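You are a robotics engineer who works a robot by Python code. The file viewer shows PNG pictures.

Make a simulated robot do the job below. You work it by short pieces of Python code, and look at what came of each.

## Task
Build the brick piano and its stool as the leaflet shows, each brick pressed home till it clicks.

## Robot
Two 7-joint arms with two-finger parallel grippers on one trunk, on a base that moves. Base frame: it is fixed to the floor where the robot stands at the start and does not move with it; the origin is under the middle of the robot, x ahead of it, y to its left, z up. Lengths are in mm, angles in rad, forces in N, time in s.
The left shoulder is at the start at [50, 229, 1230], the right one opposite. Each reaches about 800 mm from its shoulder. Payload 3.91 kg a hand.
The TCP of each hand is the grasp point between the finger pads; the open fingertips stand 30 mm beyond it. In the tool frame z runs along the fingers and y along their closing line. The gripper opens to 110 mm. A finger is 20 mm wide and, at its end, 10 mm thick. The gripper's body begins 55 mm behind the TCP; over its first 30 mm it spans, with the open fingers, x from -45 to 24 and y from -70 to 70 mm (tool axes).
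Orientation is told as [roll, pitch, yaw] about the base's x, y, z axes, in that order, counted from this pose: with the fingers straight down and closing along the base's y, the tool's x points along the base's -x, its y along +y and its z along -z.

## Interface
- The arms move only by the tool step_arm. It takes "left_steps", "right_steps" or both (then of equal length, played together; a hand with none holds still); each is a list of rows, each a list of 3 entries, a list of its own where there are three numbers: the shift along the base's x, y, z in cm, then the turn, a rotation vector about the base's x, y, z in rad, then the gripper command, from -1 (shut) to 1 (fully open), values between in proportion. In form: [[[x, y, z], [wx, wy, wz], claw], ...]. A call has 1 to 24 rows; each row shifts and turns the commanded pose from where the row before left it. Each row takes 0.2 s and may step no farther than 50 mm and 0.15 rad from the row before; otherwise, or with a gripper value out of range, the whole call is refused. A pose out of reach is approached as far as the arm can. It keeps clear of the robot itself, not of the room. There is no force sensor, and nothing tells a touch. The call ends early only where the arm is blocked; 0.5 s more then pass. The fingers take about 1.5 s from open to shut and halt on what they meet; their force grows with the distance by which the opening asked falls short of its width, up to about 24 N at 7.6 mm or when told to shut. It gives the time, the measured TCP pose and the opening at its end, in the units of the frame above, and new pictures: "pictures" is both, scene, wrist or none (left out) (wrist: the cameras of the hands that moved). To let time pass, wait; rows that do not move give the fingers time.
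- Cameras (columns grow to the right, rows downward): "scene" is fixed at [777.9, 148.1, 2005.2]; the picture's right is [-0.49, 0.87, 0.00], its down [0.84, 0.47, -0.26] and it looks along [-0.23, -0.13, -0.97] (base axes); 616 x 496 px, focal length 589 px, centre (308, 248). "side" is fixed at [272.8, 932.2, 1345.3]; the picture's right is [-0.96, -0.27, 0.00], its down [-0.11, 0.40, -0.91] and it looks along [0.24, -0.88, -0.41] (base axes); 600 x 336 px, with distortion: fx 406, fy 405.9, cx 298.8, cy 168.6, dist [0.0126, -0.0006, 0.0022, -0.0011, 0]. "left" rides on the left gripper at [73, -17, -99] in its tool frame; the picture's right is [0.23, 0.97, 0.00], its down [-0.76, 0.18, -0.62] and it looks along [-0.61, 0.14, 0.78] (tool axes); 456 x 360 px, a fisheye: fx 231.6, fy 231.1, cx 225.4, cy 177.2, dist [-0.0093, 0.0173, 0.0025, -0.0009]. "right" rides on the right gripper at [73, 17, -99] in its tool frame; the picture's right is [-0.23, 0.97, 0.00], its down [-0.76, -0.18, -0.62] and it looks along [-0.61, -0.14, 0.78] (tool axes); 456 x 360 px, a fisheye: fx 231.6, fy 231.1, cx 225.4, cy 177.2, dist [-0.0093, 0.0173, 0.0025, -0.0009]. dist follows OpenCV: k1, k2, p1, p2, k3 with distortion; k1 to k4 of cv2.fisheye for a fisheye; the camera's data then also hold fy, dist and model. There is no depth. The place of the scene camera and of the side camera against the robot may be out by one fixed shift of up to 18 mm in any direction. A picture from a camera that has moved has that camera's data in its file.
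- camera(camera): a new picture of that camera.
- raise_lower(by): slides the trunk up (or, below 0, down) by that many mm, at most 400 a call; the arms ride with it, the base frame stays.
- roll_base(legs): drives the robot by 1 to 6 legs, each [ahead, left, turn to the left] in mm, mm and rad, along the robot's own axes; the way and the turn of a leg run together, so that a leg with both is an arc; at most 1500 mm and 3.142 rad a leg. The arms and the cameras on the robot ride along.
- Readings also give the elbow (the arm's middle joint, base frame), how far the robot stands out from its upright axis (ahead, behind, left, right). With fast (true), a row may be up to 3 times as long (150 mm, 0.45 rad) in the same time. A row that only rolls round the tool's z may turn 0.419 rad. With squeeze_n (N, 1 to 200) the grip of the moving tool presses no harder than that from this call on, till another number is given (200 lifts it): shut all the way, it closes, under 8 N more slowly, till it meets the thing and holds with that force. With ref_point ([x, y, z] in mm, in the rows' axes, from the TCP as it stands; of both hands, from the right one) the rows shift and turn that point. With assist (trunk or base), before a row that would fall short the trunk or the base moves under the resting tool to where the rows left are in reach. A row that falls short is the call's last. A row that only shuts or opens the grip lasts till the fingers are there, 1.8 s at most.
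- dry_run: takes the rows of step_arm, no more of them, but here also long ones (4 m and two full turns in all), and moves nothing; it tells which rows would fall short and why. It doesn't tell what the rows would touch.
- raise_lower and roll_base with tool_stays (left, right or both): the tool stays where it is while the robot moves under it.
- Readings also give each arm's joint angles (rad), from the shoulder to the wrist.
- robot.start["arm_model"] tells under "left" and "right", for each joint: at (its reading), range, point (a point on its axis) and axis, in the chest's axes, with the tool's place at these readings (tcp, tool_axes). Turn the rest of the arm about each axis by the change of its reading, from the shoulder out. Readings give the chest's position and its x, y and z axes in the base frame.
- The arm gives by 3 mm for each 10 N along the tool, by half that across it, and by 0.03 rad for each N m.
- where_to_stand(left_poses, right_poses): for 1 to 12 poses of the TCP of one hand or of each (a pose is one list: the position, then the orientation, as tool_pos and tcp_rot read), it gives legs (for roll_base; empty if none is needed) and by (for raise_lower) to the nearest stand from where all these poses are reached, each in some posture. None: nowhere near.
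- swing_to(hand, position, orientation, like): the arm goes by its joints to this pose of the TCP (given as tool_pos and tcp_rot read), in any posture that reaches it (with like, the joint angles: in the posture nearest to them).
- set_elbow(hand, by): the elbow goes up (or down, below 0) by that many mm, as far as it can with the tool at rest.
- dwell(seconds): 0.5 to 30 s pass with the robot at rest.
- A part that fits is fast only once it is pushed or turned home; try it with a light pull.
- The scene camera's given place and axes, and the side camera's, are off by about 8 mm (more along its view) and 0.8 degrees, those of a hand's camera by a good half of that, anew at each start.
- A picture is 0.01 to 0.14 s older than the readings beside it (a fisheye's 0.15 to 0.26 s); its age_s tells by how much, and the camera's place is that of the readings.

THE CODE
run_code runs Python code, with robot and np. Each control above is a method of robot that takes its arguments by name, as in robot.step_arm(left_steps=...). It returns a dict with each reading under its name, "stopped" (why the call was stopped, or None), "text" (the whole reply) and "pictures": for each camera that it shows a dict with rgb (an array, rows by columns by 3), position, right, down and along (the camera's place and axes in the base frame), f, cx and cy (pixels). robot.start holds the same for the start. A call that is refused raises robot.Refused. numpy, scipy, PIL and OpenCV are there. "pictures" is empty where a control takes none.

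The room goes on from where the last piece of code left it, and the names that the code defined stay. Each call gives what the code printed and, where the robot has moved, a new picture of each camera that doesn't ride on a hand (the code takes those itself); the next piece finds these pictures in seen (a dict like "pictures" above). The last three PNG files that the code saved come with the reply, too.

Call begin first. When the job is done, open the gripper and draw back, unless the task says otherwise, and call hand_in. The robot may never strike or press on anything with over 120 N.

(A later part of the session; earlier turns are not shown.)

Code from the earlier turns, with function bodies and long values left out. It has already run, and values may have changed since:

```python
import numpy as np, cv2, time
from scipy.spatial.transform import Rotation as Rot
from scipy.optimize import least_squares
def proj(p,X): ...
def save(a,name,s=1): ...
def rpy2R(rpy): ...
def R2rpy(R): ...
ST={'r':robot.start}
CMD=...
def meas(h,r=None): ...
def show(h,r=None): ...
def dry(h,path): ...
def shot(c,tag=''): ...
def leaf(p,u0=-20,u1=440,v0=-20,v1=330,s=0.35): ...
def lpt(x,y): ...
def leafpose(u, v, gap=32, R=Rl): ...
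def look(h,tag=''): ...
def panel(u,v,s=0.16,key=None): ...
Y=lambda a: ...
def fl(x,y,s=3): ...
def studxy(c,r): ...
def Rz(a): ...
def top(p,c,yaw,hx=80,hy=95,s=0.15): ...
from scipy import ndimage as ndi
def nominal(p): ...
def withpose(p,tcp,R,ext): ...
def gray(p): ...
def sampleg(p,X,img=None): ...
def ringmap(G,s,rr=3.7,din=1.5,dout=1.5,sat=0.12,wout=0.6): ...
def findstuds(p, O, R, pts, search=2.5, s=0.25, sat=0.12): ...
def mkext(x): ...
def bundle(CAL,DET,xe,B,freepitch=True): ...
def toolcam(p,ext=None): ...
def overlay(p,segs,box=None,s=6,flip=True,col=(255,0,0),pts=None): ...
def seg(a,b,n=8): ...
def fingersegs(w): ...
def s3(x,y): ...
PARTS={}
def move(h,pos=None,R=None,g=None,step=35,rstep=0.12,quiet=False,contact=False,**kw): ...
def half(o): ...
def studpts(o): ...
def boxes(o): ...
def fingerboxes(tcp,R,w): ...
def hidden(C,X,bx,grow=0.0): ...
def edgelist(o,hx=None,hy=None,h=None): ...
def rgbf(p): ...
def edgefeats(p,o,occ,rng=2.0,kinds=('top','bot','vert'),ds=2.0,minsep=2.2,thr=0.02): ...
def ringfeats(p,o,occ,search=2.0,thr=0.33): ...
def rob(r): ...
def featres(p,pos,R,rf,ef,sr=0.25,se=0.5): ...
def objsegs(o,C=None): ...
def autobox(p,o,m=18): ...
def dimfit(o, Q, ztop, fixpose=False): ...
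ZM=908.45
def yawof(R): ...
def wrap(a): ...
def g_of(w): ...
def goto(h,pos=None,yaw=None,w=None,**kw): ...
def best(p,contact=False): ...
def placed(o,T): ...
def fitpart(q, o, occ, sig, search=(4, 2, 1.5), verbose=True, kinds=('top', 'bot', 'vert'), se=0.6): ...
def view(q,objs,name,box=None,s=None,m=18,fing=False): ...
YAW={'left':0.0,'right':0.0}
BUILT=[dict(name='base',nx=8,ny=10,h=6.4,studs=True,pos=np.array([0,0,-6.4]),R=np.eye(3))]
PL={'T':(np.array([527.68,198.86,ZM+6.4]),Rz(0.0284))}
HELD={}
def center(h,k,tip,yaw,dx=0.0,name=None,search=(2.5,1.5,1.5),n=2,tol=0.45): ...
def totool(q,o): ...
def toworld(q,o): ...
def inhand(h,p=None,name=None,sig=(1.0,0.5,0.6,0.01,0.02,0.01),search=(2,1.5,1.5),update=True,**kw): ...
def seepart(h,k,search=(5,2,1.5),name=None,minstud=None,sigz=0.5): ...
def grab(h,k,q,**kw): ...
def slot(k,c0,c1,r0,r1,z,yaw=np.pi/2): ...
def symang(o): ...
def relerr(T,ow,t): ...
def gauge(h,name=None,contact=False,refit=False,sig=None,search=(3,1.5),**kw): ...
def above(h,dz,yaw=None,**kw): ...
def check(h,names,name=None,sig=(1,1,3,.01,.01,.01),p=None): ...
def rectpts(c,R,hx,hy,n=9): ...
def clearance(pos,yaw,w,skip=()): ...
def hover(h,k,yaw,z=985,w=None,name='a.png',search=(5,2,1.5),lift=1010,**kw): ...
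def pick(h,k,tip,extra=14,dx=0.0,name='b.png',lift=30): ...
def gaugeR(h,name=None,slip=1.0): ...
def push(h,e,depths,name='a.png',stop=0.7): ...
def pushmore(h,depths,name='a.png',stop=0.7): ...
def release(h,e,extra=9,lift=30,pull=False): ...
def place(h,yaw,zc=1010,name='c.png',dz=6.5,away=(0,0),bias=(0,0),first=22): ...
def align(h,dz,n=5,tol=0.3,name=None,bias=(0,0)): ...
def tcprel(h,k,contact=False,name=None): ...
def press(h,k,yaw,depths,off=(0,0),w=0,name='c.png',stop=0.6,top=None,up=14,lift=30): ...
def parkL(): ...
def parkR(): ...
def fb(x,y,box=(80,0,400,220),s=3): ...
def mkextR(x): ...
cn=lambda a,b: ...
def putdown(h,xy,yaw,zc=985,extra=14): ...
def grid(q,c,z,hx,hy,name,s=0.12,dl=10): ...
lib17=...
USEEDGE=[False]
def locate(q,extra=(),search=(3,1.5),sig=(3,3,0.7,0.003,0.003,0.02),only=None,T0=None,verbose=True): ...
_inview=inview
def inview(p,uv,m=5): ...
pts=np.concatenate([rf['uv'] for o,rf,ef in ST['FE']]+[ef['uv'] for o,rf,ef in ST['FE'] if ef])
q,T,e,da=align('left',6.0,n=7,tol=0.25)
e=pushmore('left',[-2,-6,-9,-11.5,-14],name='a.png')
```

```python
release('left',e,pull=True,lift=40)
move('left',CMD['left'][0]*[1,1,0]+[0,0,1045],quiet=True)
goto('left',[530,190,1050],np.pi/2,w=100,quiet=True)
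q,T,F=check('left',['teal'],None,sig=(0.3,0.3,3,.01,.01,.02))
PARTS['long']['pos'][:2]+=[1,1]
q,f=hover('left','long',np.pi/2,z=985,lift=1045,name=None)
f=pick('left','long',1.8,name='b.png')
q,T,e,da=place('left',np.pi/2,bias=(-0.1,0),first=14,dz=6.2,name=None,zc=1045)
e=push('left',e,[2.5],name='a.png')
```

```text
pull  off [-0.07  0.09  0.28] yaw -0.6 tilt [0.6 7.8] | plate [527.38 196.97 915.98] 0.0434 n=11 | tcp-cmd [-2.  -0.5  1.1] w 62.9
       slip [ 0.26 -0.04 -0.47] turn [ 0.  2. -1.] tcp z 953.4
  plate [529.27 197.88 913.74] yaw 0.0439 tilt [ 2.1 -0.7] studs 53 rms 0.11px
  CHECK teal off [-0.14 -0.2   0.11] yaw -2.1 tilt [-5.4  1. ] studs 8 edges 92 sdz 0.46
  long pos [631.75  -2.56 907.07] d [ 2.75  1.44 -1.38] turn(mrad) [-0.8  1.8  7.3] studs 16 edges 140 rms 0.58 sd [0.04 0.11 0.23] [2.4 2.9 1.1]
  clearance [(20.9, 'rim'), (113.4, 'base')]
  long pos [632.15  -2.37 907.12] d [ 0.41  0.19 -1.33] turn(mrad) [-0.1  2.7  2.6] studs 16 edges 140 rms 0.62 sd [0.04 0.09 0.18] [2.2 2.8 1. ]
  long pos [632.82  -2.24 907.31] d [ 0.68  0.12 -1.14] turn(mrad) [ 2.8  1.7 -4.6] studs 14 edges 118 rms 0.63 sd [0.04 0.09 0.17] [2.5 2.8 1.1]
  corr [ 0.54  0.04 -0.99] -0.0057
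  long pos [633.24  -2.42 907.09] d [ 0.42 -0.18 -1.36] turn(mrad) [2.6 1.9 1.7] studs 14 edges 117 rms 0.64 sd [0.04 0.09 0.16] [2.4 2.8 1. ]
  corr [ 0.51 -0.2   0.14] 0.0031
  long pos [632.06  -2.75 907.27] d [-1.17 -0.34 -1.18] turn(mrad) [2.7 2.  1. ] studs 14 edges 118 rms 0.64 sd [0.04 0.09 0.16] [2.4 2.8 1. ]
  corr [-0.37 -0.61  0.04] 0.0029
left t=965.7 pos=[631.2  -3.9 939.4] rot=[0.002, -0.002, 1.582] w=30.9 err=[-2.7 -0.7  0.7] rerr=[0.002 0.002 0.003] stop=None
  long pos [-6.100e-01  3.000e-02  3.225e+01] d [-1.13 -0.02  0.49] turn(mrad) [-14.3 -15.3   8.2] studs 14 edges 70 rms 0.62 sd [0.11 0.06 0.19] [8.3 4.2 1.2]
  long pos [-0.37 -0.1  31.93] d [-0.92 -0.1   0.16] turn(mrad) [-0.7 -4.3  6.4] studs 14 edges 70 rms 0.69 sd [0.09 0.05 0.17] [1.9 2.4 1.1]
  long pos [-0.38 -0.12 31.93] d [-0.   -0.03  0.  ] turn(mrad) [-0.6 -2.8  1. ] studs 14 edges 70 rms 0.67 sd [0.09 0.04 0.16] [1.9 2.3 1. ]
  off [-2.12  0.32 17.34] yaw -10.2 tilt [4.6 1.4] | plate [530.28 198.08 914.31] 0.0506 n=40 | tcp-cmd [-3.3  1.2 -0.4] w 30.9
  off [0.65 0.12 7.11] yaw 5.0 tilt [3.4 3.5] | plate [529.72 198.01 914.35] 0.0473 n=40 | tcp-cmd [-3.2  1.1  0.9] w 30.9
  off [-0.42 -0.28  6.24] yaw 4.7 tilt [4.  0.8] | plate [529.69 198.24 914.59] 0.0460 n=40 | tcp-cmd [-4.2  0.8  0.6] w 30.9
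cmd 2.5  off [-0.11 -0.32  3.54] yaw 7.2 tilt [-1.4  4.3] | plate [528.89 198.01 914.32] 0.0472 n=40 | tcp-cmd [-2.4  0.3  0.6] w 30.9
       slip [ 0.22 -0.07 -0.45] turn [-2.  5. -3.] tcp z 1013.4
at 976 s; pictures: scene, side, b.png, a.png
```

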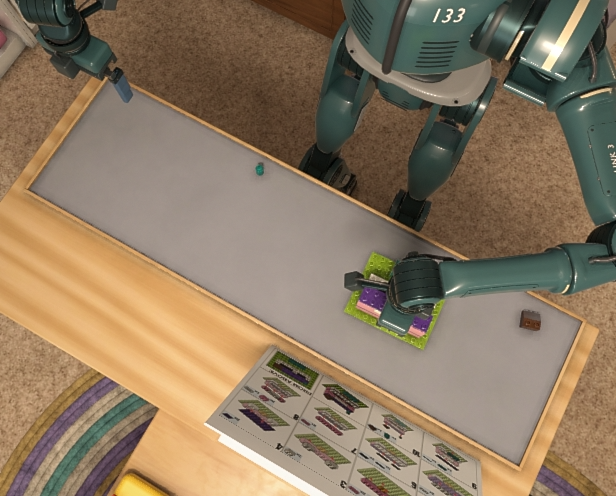

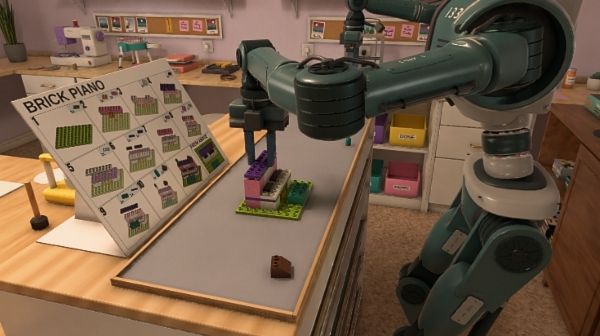

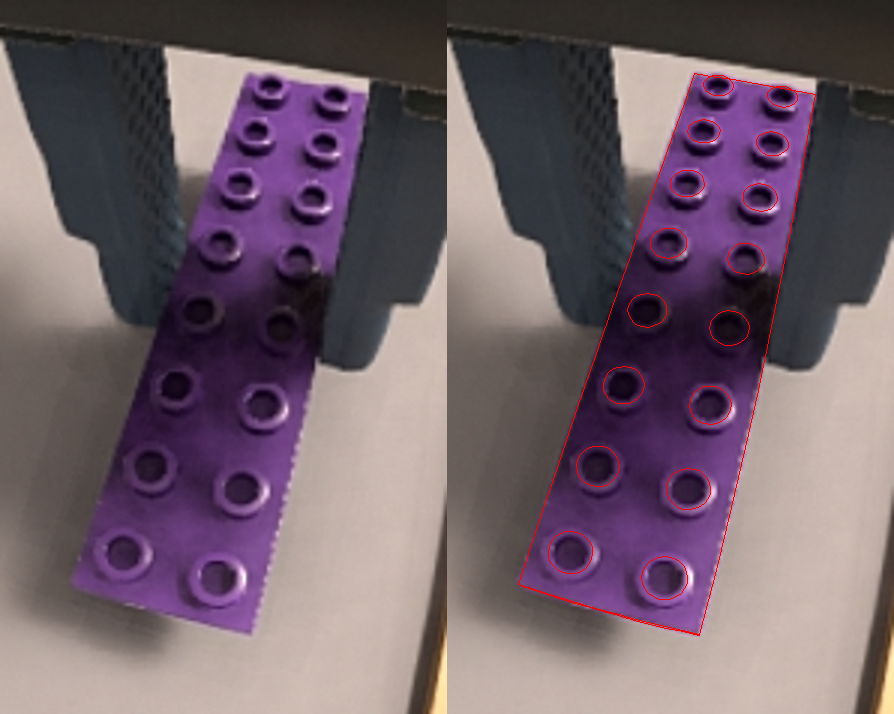

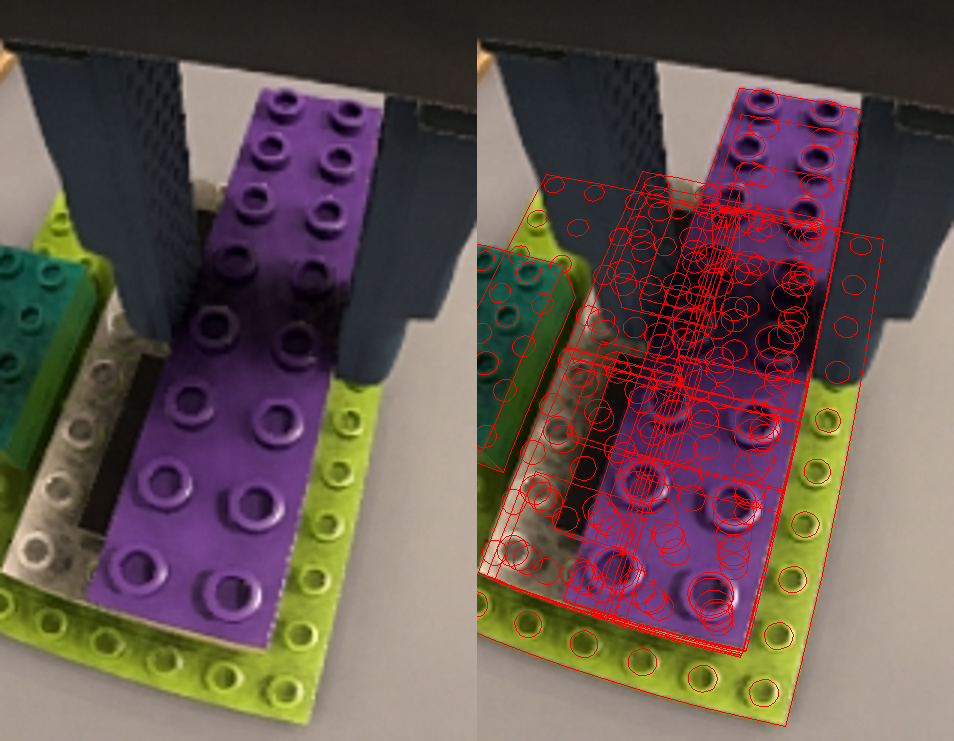

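```python
e=pushmore('left',[-1,-5],name=None)
release('left',e,lift=22)
goto('left',w=90,quiet=True)
q,T,F=check('left',['long'],'a.png',sig=(0.3,0.3,3,.03,.03,.02))
```

```text
cmd -1  off [-0.03  0.08  3.02] yaw -3.9 tilt [0.4 1.3] | plate [529.39 198.63 914.71] 0.0550 n=40 | tcp-cmd [-1.9  1.6  4. ] w 30.9
       slip [ 0.2  -0.05 -0.43] turn [-2.  4. -2.] tcp z 1013.3
cmd -5  off [-0.02  0.07  2.91] yaw -3.3 tilt [-0.3 -1.8] | plate [529.29 198.74 914.73] 0.0545 n=40 | tcp-cmd [-2.   1.7  7.9] w 30.9
       slip [ 0.18 -0.06 -0.4 ] turn [-2.  4. -2.] tcp z 1013.2
  plate [529.79 197.94 914.55] yaw 0.0563 tilt [ 2.2 -0.9] studs 53 rms 0.09px
  CHECK long off [-0.19  0.02  2.86] yaw -1.0 tilt [-6.8 19.6] studs 16 edges 141 sdz 0.22
at 982 s; pictures: scene, side, a.png
```

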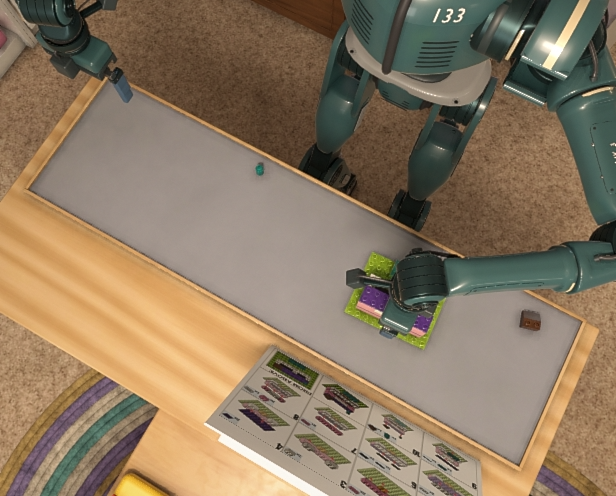

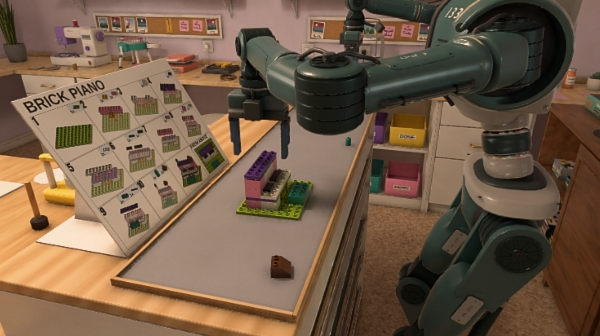

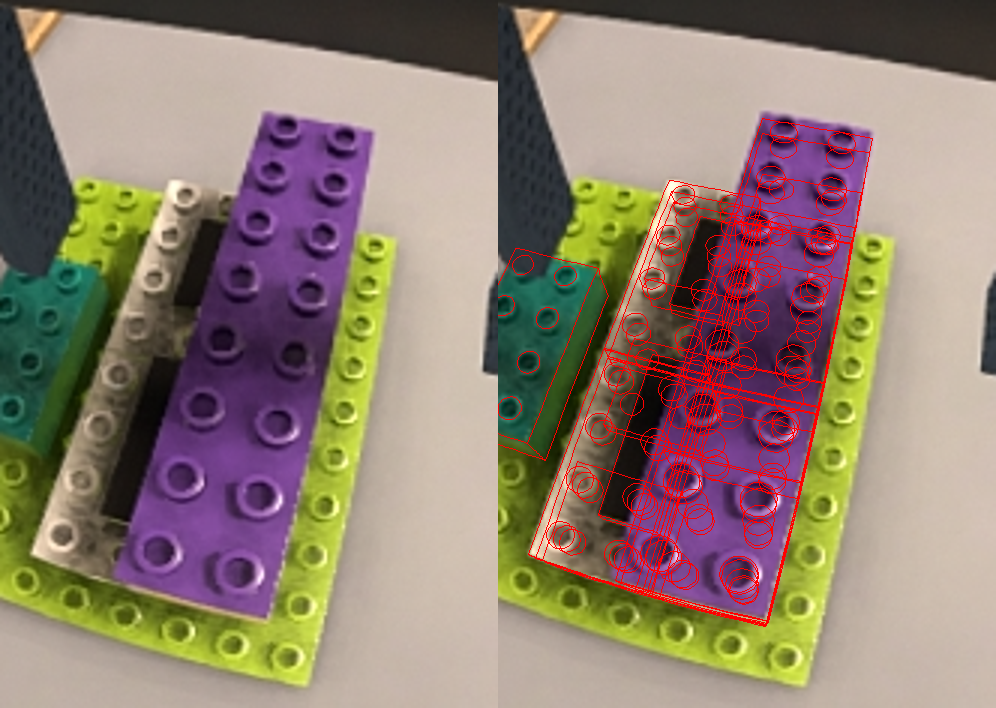

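```python
import os
home=press('left','long',np.pi/2,[1,-8,-14,-18,-20,-21.5,-23,-24.5,-26,-27.5])
print(home)
```

```text
over [-0.52  0.89  9.53] 52
  over [-0.2  -0.11  9.6 ] 52
cmd 1 tip off [-0.01 -0.09  2.02] n=51 tcp z 1022.2 force~5N w 0.0
cmd -8 tip off [-0.16 -0.15  1.95] n=51 tcp z 1022.1 force~35N w 0.0
cmd -14 tip off [-0.19 -0.19  1.76] n=51 tcp z 1021.8 force~54N w 0.0
cmd -18 tip off [-0.39 -0.18  1.62] n=51 tcp z 1023.3 force~72N w 0.0
cmd -20 tip off [-0.62 -0.04  1.45] n=51 tcp z 1023.1 force~78N w 0.0
cmd -21.5 tip off [-0.49 -0.09 -1.15] n=51 tcp z 1018.3 force~67N w 0.0
HOME
True
at 996 s; pictures: scene, side, c.png
```

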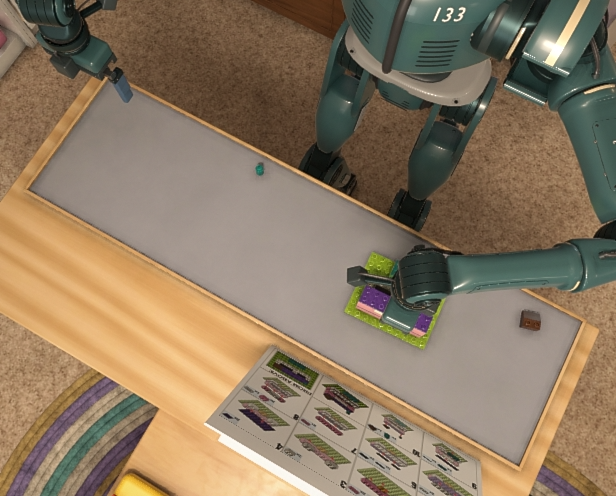

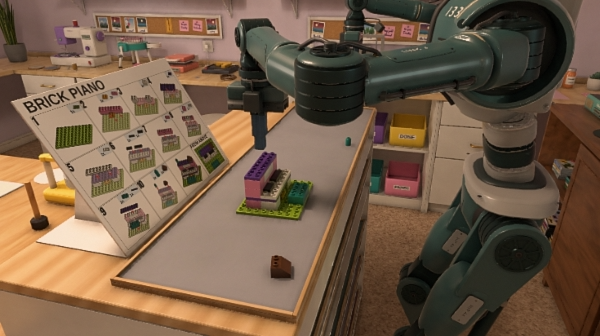

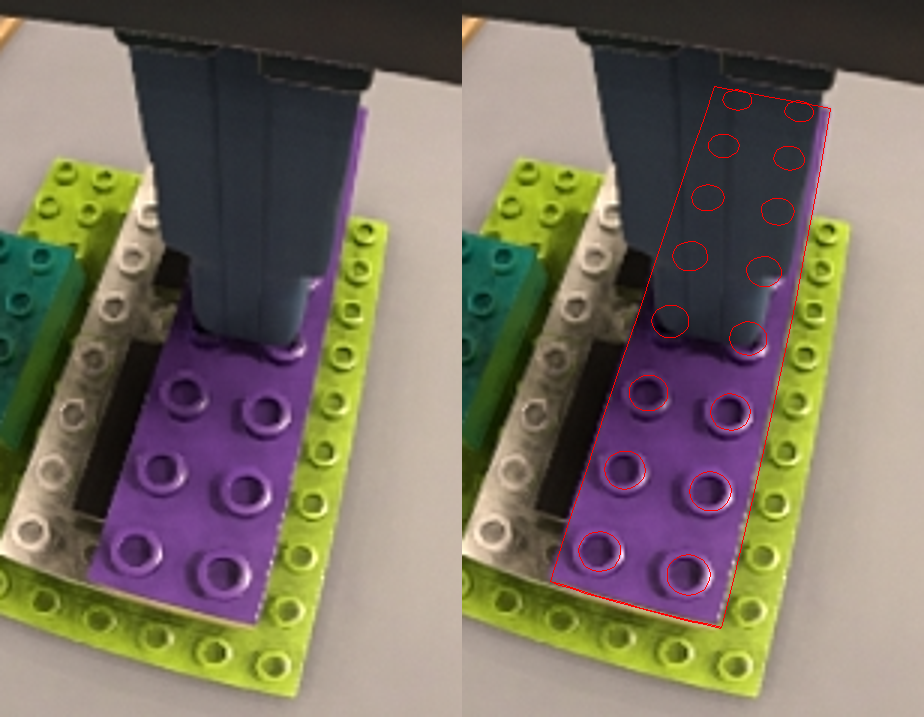

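```python
goto('left',w=90,quiet=True)
q,T,F=check('left',['long'],'a.png')
print(CMD['left'][0],YAW)
print(dry('left',[([520,200,1070],Y(1.6)),([470,0,1070],Y(0.4)),([432,-155,1040],Y(0.0)),([432,-155,945],Y(0.0))]))
```

```text
plate [529.37 197.91 913.9 ] yaw 0.0553 tilt [ 1.3 -0.1] studs 55 rms 0.09px
  CHECK long off [-0.17 -0.02 -0.29] yaw -0.9 tilt [-8.5 12. ] studs 16 edges 141 sdz 0.28
[ 562.19349441  199.05250422 1049.59578933] {'left': 1.627104203988107, 'right': 0.0}
every row is in reach
at 998 s; pictures: scene, side, a.png
```

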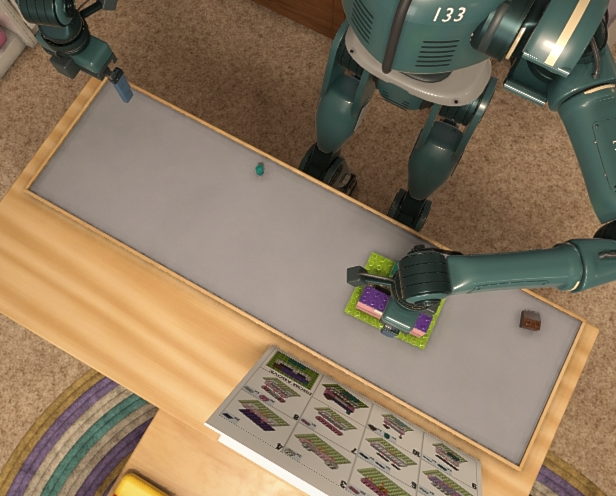

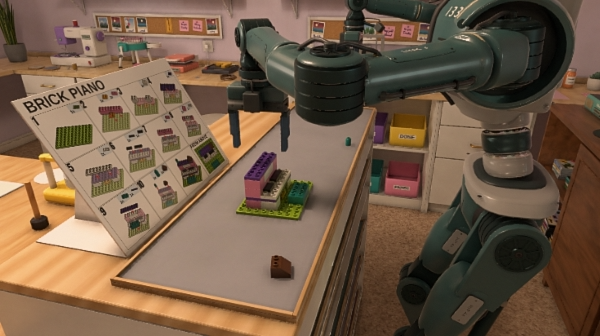

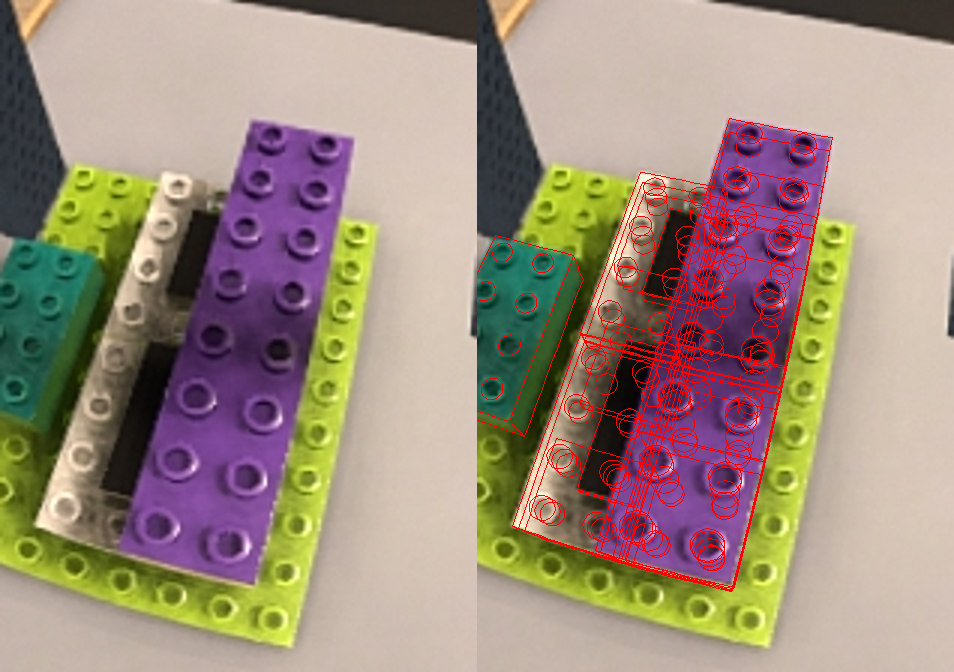

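```python
move('left',[562,199,1075],quiet=True)
goto('left',[470,0,1075],0.4,w=60,quiet=True)
goto('left',[431,-155,1020],0.0,quiet=True)
goto('left',[431,-155,985],0.0,quiet=False)
q=best(look('left','round'))
save(q['rgb'][::-1,::-1],'a.png',2)
grid(q,(431,-155),ZM+19.2+4.55,35,35,'b.png',s=0.1)
```

```text
left t=1003.6 pos=[ 429.1 -154.6  986.4] rot=[0.001, 0.0, 0.001] w=60.3 err=[-1.9  0.4  1.4] rerr=[0.001 0.    0.001] stop=None
at 1004 s; pictures: scene, side, a.png, b.png
```

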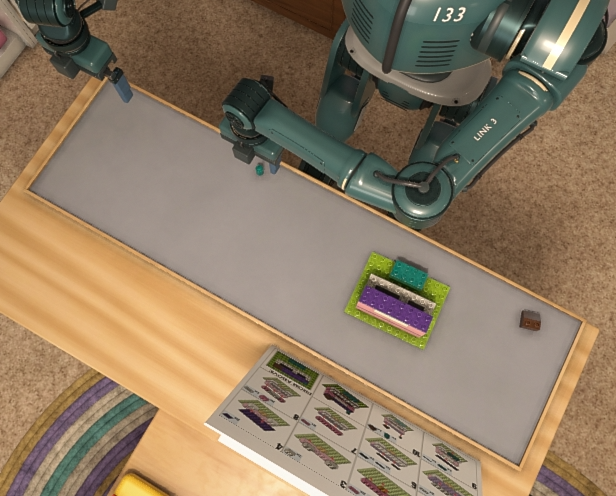

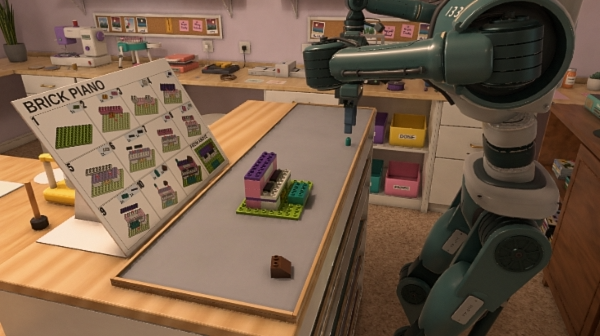

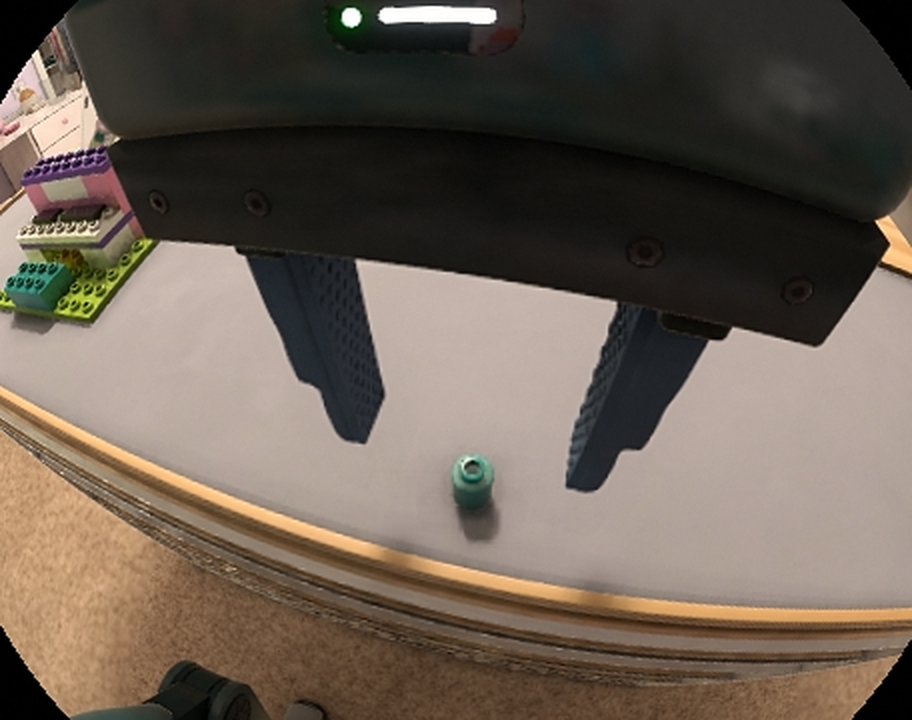

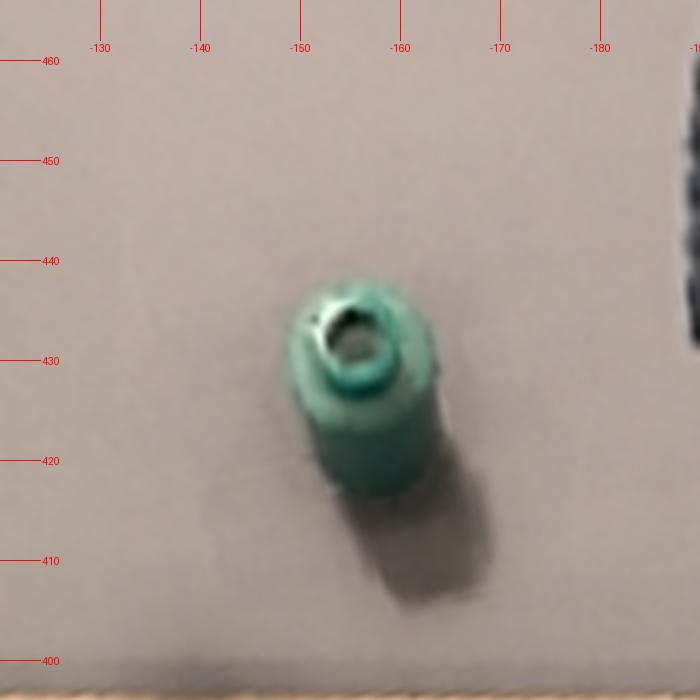

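```python
src='''
RR=[7.8]
def roundcurve(o,C):
    c=(C-o['pos'])@o['R']; r=RR[0]; h=o['h']; out=[]
    a0=np.arctan2(c[1],c[0]); al=np.arccos(r/np.hypot(c[0],c[1]))
    for a in np.arange(32)*2*np.pi/32+a0:
        n=np.array([np.cos(a),np.sin(a),0]); t=np.array([-n[1],n[0],0]); d=abs(wrap(a-a0))
        if d<np.pi-0.75: out.append((r*n+[0,0,h],t,'top'))
        if d<al-0.1: out.append((r*n,t,'bot'))
    for s in(1,-1):
        n=np.array([np.cos(a0+s*al),np.sin(a0+s*al),0])
        for z in np.arange(2,h-1,2.0): out.append((r*n+[0,0,z],np.array([0,0,1.]),'vert'))
    return out
if '_edgefeats' not in globals(): _edgefeats=edgefeats
def edgefeats(p,o,occ,rng=2.0,kinds=('top','bot','vert'),ds=2.0,minsep=2.2,thr=0.02):
    if o['name']!='round': return _edgefeats(p,o,occ,rng,kinds,ds,minsep,thr)
    C=p['position']; cv=[z for z in roundcurve(o,C) if z[2] in kinds]; out=[]
    P=np.array([z[0] for z in cv]); T=np.array([z[1] for z in cv])@o['R'].T; X=o['pos']+P@o['R'].T
    uv=proj(p,X); tt=proj(p,X+T*.5)-proj(p,X-T*.5); tt/=np.linalg.norm(tt,axis=1)[:,None]; nn=np.stack([-tt[:,1],tt[:,0]],1)
    ok=inview(p,uv)&~hidden(C,X+(C-X)*0.002,occ,grow=0.6)
    ss=np.arange(-rng-1,rng+1.01,0.25); prof=0
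    for k in (-0.7,0,0.7):
        qq=(uv[:,None]+ss[None,:,None]*nn[:,None]+k*tt[:,None]).astype(np.float32)
        prof=prof+cv2.remap(rgbf(p),qq[...,0],qq[...,1],cv2.INTER_CUBIC)/3
    g=np.linalg.norm(ndi.gaussian_filter1d(prof,1.5,axis=1,order=1,mode='nearest'),axis=2)*4
    gw=g*np.exp(-0.5*(ss/(rng*0.9))**2)
    ispk=np.zeros_like(g,bool); ispk[:,1:-1]=(g[:,1:-1]>=g[:,:-2])&(g[:,1:-1]>g[:,2:]); ispk&=np.abs(ss)<=rng
    j=(gw*ispk).argmax(1)
    for i in range(len(P)):
        k=j[i]
        if not ok[i] or not ispk[i,k] or g[i,k]<thr: continue
        d=0.5*(g[i,k-1]-g[i,k+1])/(g[i,k-1]-2*g[i,k]+g[i,k+1]-1e-12)
        out.append((P[i],uv[i]+nn[i]*(ss[k]+d*.25),nn[i],min(1,g[i,k]/0.08)*(0.6 if cv[i][2]=='bot' else 1),{'top':0,'bot':1,'vert':2}[cv[i][2]]))
    if not out: return dict(P=np.zeros((0,3)),uv=np.zeros((0,2)),n=np.zeros((0,2)),w=np.zeros(0),e=np.zeros(0,int))
    return dict(zip(('P','uv','n','w','e'),[np.array(z) for z in zip(*out)]))
'''
open('lib18.py','w').write(src); exec(src)
o=PARTS['round']; o['pos']=np.array([432.,-155.6,ZM]); o['R']=np.eye(3)
for r_ in (7.4,7.6,7.8,8.0):
    RR[0]=r_
    f=fitpart(q,o,fingerboxes(q['tcp'],q['R'],q['w']),(3,3,0.5,.003,.003,.001),(2.5,2,1.5))
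RR[0]=7.8
f=fitpart(q,o,fingerboxes(q['tcp'],q['R'],q['w']),(3,3,0.5,.003,.003,.001),(2.5,2,1.5))
view(q,[f],'a.png',m=15)
```

```text
round pos [ 432.36 -155.89  908.57] d [ 0.37 -0.29  0.12] turn(mrad) [ 0.4  0.5 -0. ] studs 1 edges 56 rms 0.70 sd [0.25 0.1  0.48] [2.9 3.  1. ]
  round pos [ 432.67 -155.8   908.41] d [ 0.68 -0.2  -0.04] turn(mrad) [ 0.4  0.4 -0. ] studs 1 edges 56 rms 0.58 sd [0.24 0.1  0.47] [2.9 3.  1. ]
  round pos [ 432.89 -155.74  908.13] d [ 0.89 -0.15 -0.32] turn(mrad) [ 0.3  0.2 -0. ] studs 1 edges 56 rms 0.67 sd [0.24 0.1  0.48] [2.9 3.  1. ]
  round pos [ 433.11 -155.66  907.91] d [ 1.11 -0.06 -0.54] turn(mrad) [ 0.1 -0.1 -0. ] studs 1 edges 55 rms 0.79 sd [0.24 0.11 0.48] [2.9 3.  1. ]
  round pos [ 432.89 -155.74  908.13] d [ 0.89 -0.15 -0.32] turn(mrad) [ 0.3  0.2 -0. ] studs 1 edges 56 rms 0.67 sd [0.24 0.1  0.48] [2.9 3.  1. ]
at 1004 s; pictures: a.png
```

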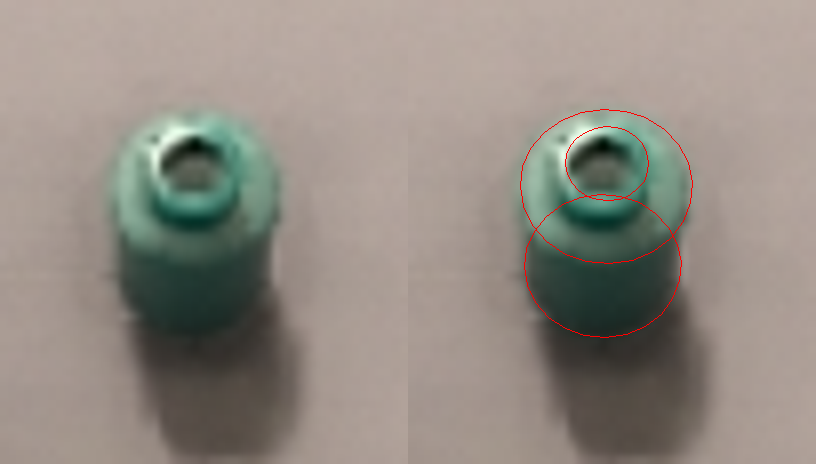

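```python
RR[0]=7.62
def seeround(h,search=(2.5,1.5,1.5),name=None):
    q=best(look(h,'round')); o=PARTS['round']; o['pos'][2]=ZM; o['R']=np.eye(3)
    f=fitpart(q,o,fingerboxes(q['tcp'],q['R'],q['w']),(3,3,0.5,.003,.003,.001),search)
    if name: view(q,[f],name,m=25)
    assert len(f['fe'][1]['P'])>20
    o['pos']=f['pos'].copy(); o['zfit']=f['pos'][2]; return q,f
o=PARTS['round']; o['pos']=np.array([432.7,-155.8,ZM]); h='left'; tip=8
goto(h,CMD[h][0]+np.r_[o['pos'][:2],ZM+19.2+30+9]-q['tcp'],0.0,w=36,step=12,quiet=True)
q,f=seeround(h)
goto(h,CMD[h][0]+np.r_[o['pos'][:2],0.5*(o['zfit']+ZM)+tip+30.3]-q['tcp'],0.0,step=8,quiet=True)
for i in range(3):
    q,f=seeround(h,name='a.png')
    d=np.r_[o['pos'][:2],o['zfit']+tip+30]-q['tcp']; print('corr',d.round(2))
    if np.abs(d).max()<0.45: break
    if i<2: move(h,CMD[h][0]+0.8*d,quiet=True)
grab(h,'round',q)
print(HELD[h]['pos'])
move(h,CMD[h][0]+[0,0,30],step=10,quiet=True)
p=look(h,'inhand'); fr=inhand(h,p,sig=(1,1,1,.05,.05,.001),update=False)
f=inhand(h,p,'b.png',sig=(1.0,0.15,0.6,0.002,0.01,0.001)); f['ref']=dict(f)
```

```text
round pos [ 432.7  -155.49  908.5 ] d [0.01 0.29 0.05] turn(mrad) [ 1.3  0.9 -0. ] studs 1 edges 56 rms 0.67 sd [0.26 0.09 0.47] [2.9 3.  1. ]
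  round pos [ 431.97 -155.97  908.22] d [-0.72 -0.48 -0.23] turn(mrad) [1.1 0.7 0. ] studs 1 edges 53 rms 0.73 sd [0.27 0.09 0.45] [2.9 3.  1. ]
corr [-0.64 -0.41 -0.47]
  round pos [ 432.51 -155.71  908.13] d [ 0.55  0.25 -0.32] turn(mrad) [ 0.1  0.7 -0. ] studs 1 edges 55 rms 0.68 sd [0.27 0.09 0.45] [2.9 3.  1. ]
corr [ 0.69  0.2  -0.33]
  round pos [ 432.91 -155.64  908.13] d [ 0.4   0.07 -0.32] turn(mrad) [0.2 0.8 0. ] studs 1 edges 55 rms 0.77 sd [0.27 0.09 0.45] [2.9 3.  1. ]
corr [-0.25 -0.22  0.07]
left t=1009.6 pos=[ 431.6 -154.7  946.5] rot=[-0.001, 0.0, 0.0] w=14.6 err=[-2.6  1.1  0.7] rerr=[-0.001  0.     0.   ] stop=None
[ 0.24522349  0.         37.92937613]
  round pos [ 0.44 -0.14 37.77] d [ 0.18 -0.15 -0.16] turn(mrad) [-1.1  1.6  0. ] studs 1 edges 25 rms 0.42 sd [0.42 0.19 0.8 ] [13.3 14.5  1. ]
  round pos [ 0.33 -0.06 37.91] d [ 0.08 -0.06 -0.02] turn(mrad) [-0.1  0.7  0. ] studs 1 edges 24 rms 0.40 sd [0.28 0.11 0.51] [2.  8.2 1. ]
at 1011 s; pictures: scene, side, a.png, b.png
```

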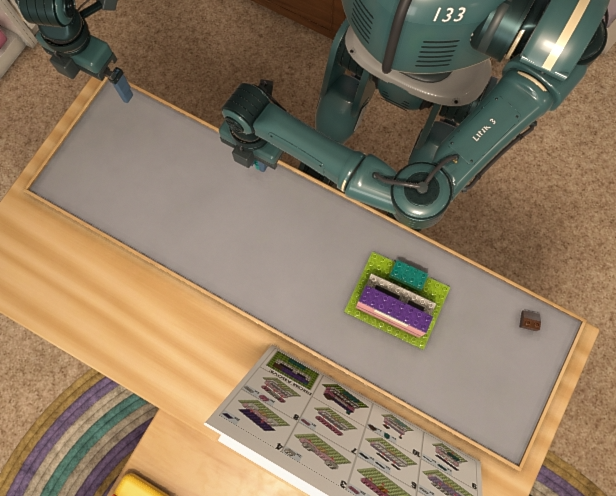

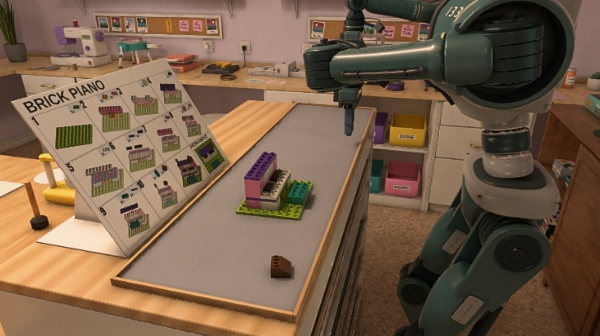

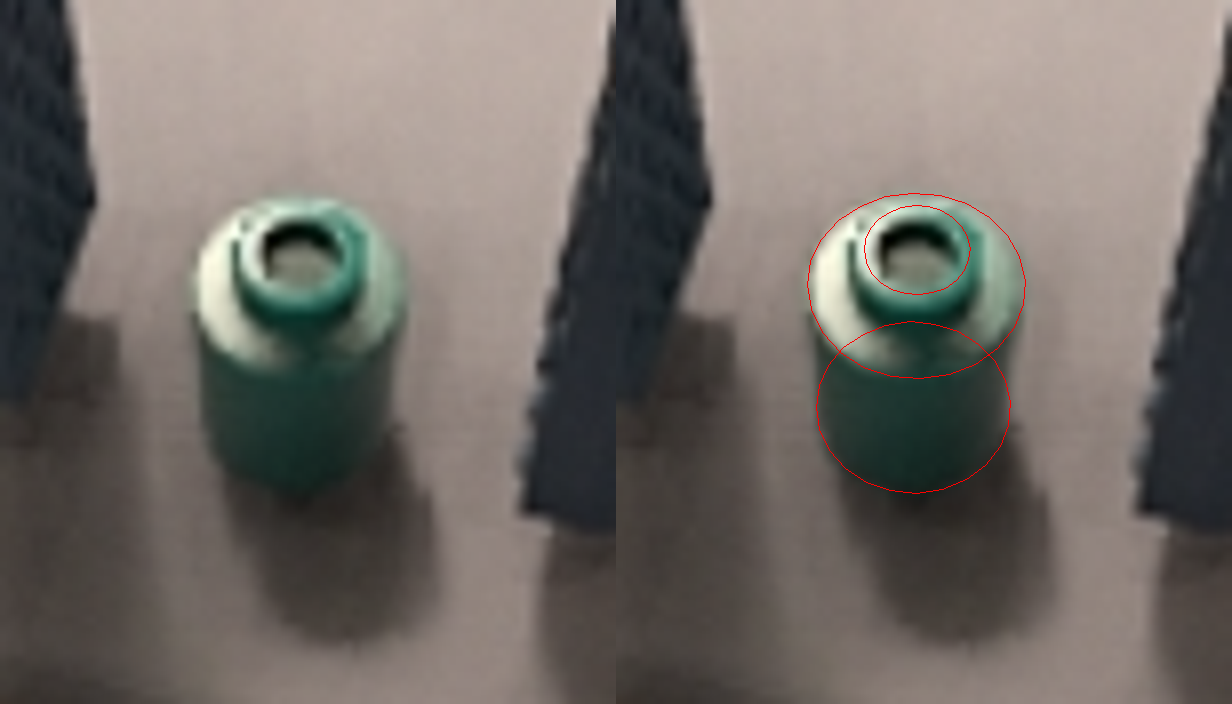

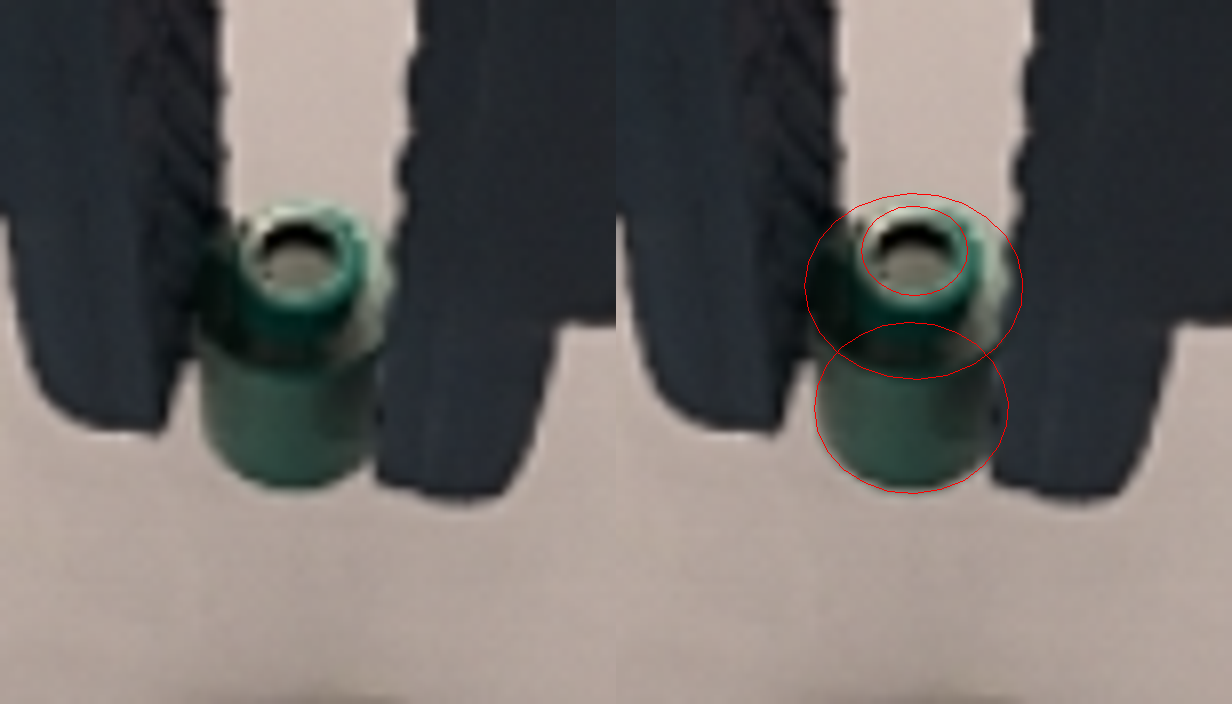

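```python
move('left',[440,-155,1065],quiet=True)
goto('left',[480,40,1065],0.6,quiet=True)
q,T,e,da=place('left',np.pi/2,zc=1062,name='c.png',dz=6.5,first=20,sz=0.25)
print(HELD['left']['pos'],YAW)
```

```text
round pos [ 0.54 -0.11 37.99] d [ 0.21 -0.06  0.08] turn(mrad) [-0.2 -0.4  0. ] studs 0 edges 26 rms 0.49 sd [0.16 0.11 0.24] [2.  2.9 3. ]
  off [-1.59  0.76 23.45] yaw -4.8 tilt [-0.6 -2.4] | plate [529.65 197.32 914.84] 0.0582 n=51 | tcp-cmd [-3.9  0.9  1.2] w 14.6
  off [-0.1  -0.44  6.93] yaw 3.7 tilt [-0.8 -1.7] | plate [529.79 197.75 914.65] 0.0565 n=49 | tcp-cmd [-3.7  0.7  0.7] w 14.6
  off [-0.07 -0.5   7.08] yaw 3.7 tilt [-0.8 -2. ] | plate [529.67 198.05 914.38] 0.0547 n=49 | tcp-cmd [-3.7  0.4  1.1] w 14.6
  off [-0.57  0.4   6.09] yaw -5.1 tilt [-0.8 -2.1] | plate [530.18 197.38 914.81] 0.0569 n=47 | tcp-cmd [-4.3  0.3  0.6] w 14.6
  off [-0.52  0.41  6.15] yaw -4.7 tilt [-1.  -2.3] | plate [530.49 197.1  914.94] 0.0593 n=47 | tcp-cmd [-4.7  0.4  0.5] w 14.6
  off [ 0.84 -0.11  7.09] yaw 4.1 tilt [-0.4 -2.1] | plate [529.28 197.65 914.23] 0.0556 n=49 | tcp-cmd [-4.5  0.9  0.5] w 14.6
  off [-0.57  0.44  6.01] yaw 4.0 tilt [-0.8 -2.2] | plate [530.1  197.07 914.87] 0.0556 n=47 | tcp-cmd [-4.6  0.4  0.3] w 14.6
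[ 0.54019374 -0.11404379 37.98827852] {'left': 1.6295010897822209, 'right': 0.0}
at 1024 s; pictures: scene, side, c.png
```

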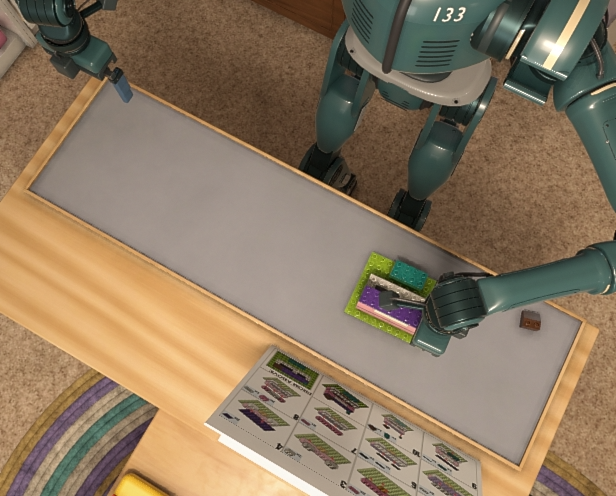

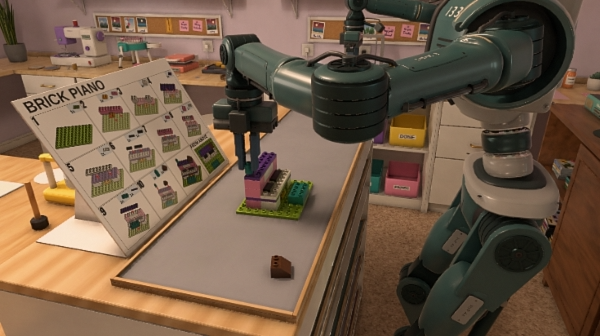

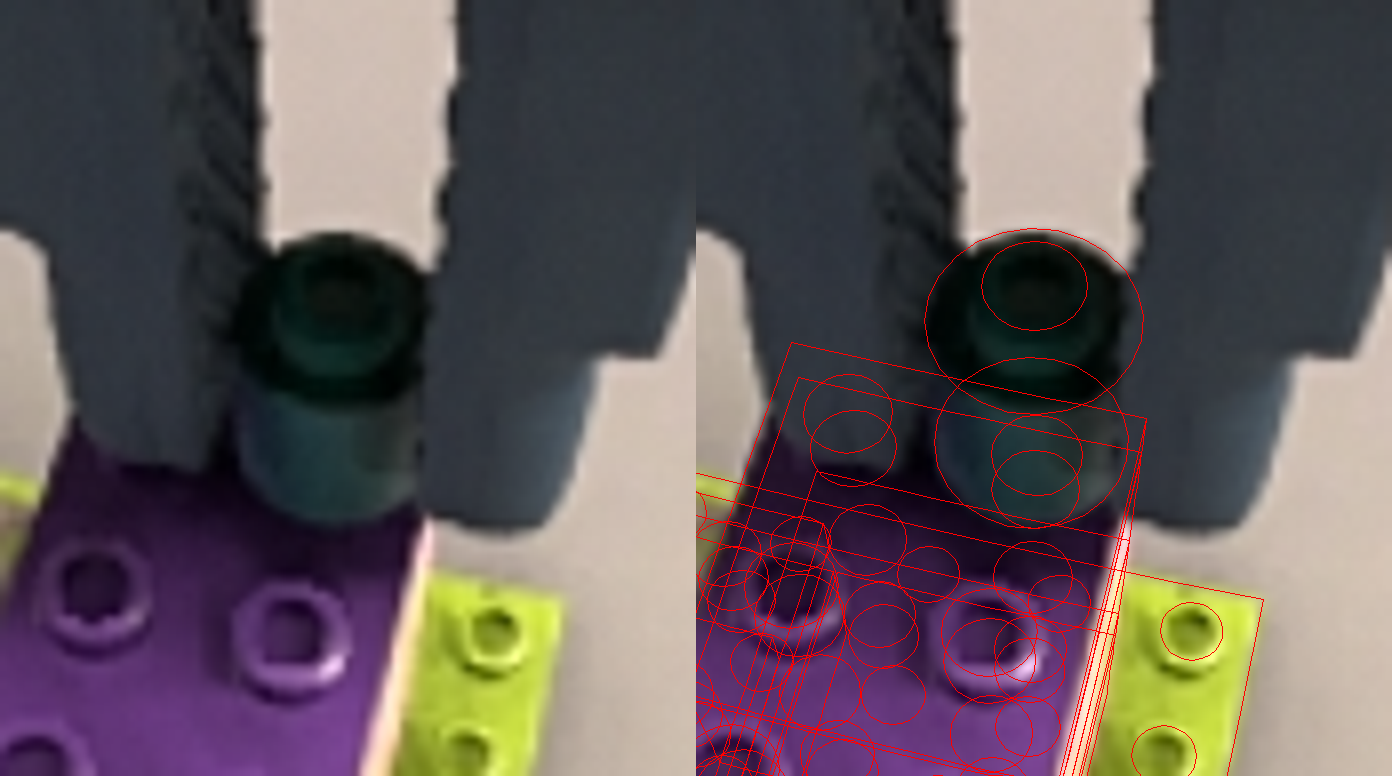

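```python
h='left'
HELD[h]['pos']=np.array([0.42,-0.08,37.95]); HELD[h]['ref']={k:v for k,v in HELD[h].items() if k!='ref'}
def alignp(h,dz,n=8,tol=0.3,gain=0.55,name=None):
    for i in range(n):
        q,T,e0,da=gauge(h,name); e=e0-[0,0,dz]
        if np.hypot(e[0],e[1])<tol+0.02*i: break
        if i<n-1: move(h,CMD[h][0]-T[1]@(e*[gain,gain,0.3]),quiet=True)
    return q,T,e0,da
q,T,e,da=alignp(h,5.8)
if np.hypot(e[0],e[1])<0.45:
    ST['z0']=CMD[h][0][2]-e[2]
    P=CMD[h][0].copy(); P[2]=ST['z0']+3.0; move(h,P,step=2,contact=True,quiet=True)
    q,T,e,da=gauge(h,'a.png',contact=True)
```

```text
off [-0.57  0.55  6.09] yaw 4.1 tilt [-0.7 -2.1] | plate [530.11 197.04 914.82] 0.0555 n=47 | tcp-cmd [-4.5  0.3  0.3] w 14.6
  off [-0.02 -0.51  6.15] yaw 3.8 tilt [-0.9 -2. ] | plate [529.54 197.81 914.62] 0.0546 n=49 | tcp-cmd [-5.2  0.3  0.2] w 14.6
  off [-0.06 -0.38  6.1 ] yaw 3.8 tilt [-1.  -2.1] | plate [529.64 197.87 914.57] 0.0558 n=49 | tcp-cmd [-5.2  0.1  0.2] w 14.6
  off [-0.55  0.56  6.12] yaw 3.9 tilt [-0.8 -2.2] | plate [530.14 197.43 914.79] 0.0557 n=47 | tcp-cmd [-5.3  0.8  1. ] w 14.6
  off [0.79 0.04 6.04] yaw 3.7 tilt [-0.9 -2.1] | plate [529.92 197.66 914.48] 0.0547 n=49 | tcp-cmd [-3.1  0.9  0.3] w 14.6
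  off [0.79 0.14 6.06] yaw 4.0 tilt [-0.7 -2. ] | plate [529.56 197.6  914.3 ] 0.0556 n=49 | tcp-cmd [-3.1  1.3  0.1] w 14.6
  off [-0.08 -0.21  5.99] yaw 3.8 tilt [-0.8 -1.8] | plate [530.02 197.9  914.27] 0.0558 n=49 | tcp-cmd [-3.   1.3  0.1] w 14.6
  off [-0.14 -0.13  3.26] yaw 2.3 tilt [-0.8 -2.6] | plate [527.44 197.73 915.51] 0.0559 n=49 | tcp-cmd [-3.9  0.4  1.6] w 14.6
at 1031 s; pictures: scene, side, a.png
```

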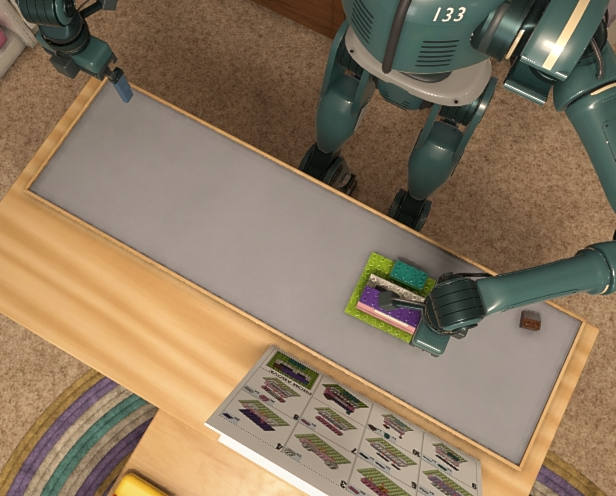

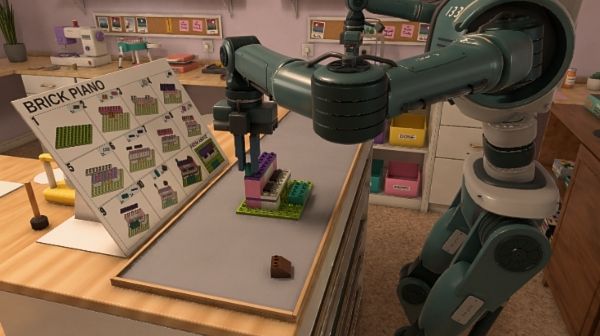

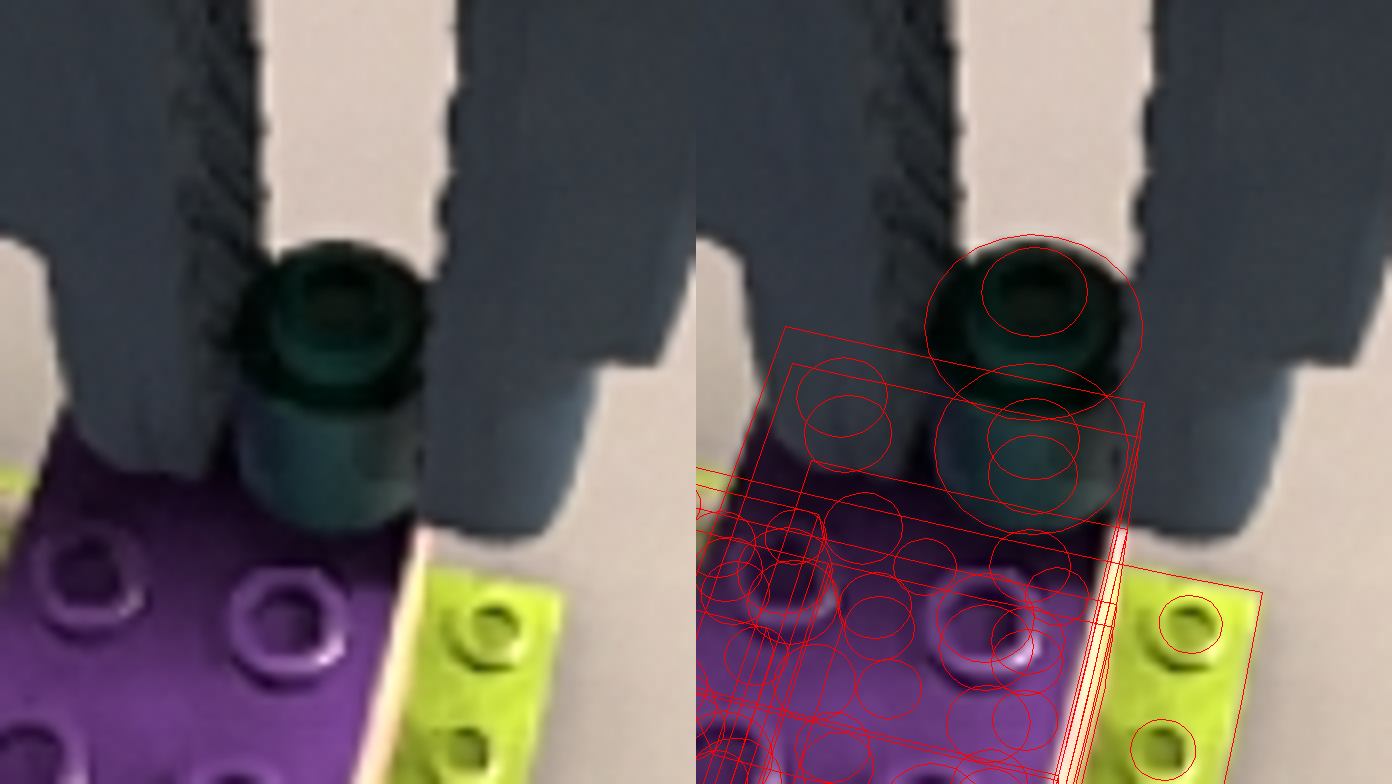

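```python
e=pushmore('left',[1.2,-0.5,-2,-3.2,-4.5],'a.png')
```

```text
cmd 1.2  off [-0.2  -0.15  2.26] yaw 2.8 tilt [-2.  -2.6] | plate [527.35 198.75 914.78] 0.0574 n=48 | tcp-cmd [-4.1  1.5  1.7] w 14.6
       slip [0.03 0.03 0.05] turn [-0.  1.  0.] tcp z 1025.5
cmd -0.5  off [-0.2  -0.14  0.63] yaw 2.7 tilt [-2.6 -2.9] | plate [527.63 198.16 915.12] 0.0575 n=48 | tcp-cmd [-3.8  0.9  2.1] w 14.6
       slip [0.04 0.03 0.02] turn [-0.  1.  0.] tcp z 1024.2
HOME
at 1033 s; pictures: scene, side, a.png
```

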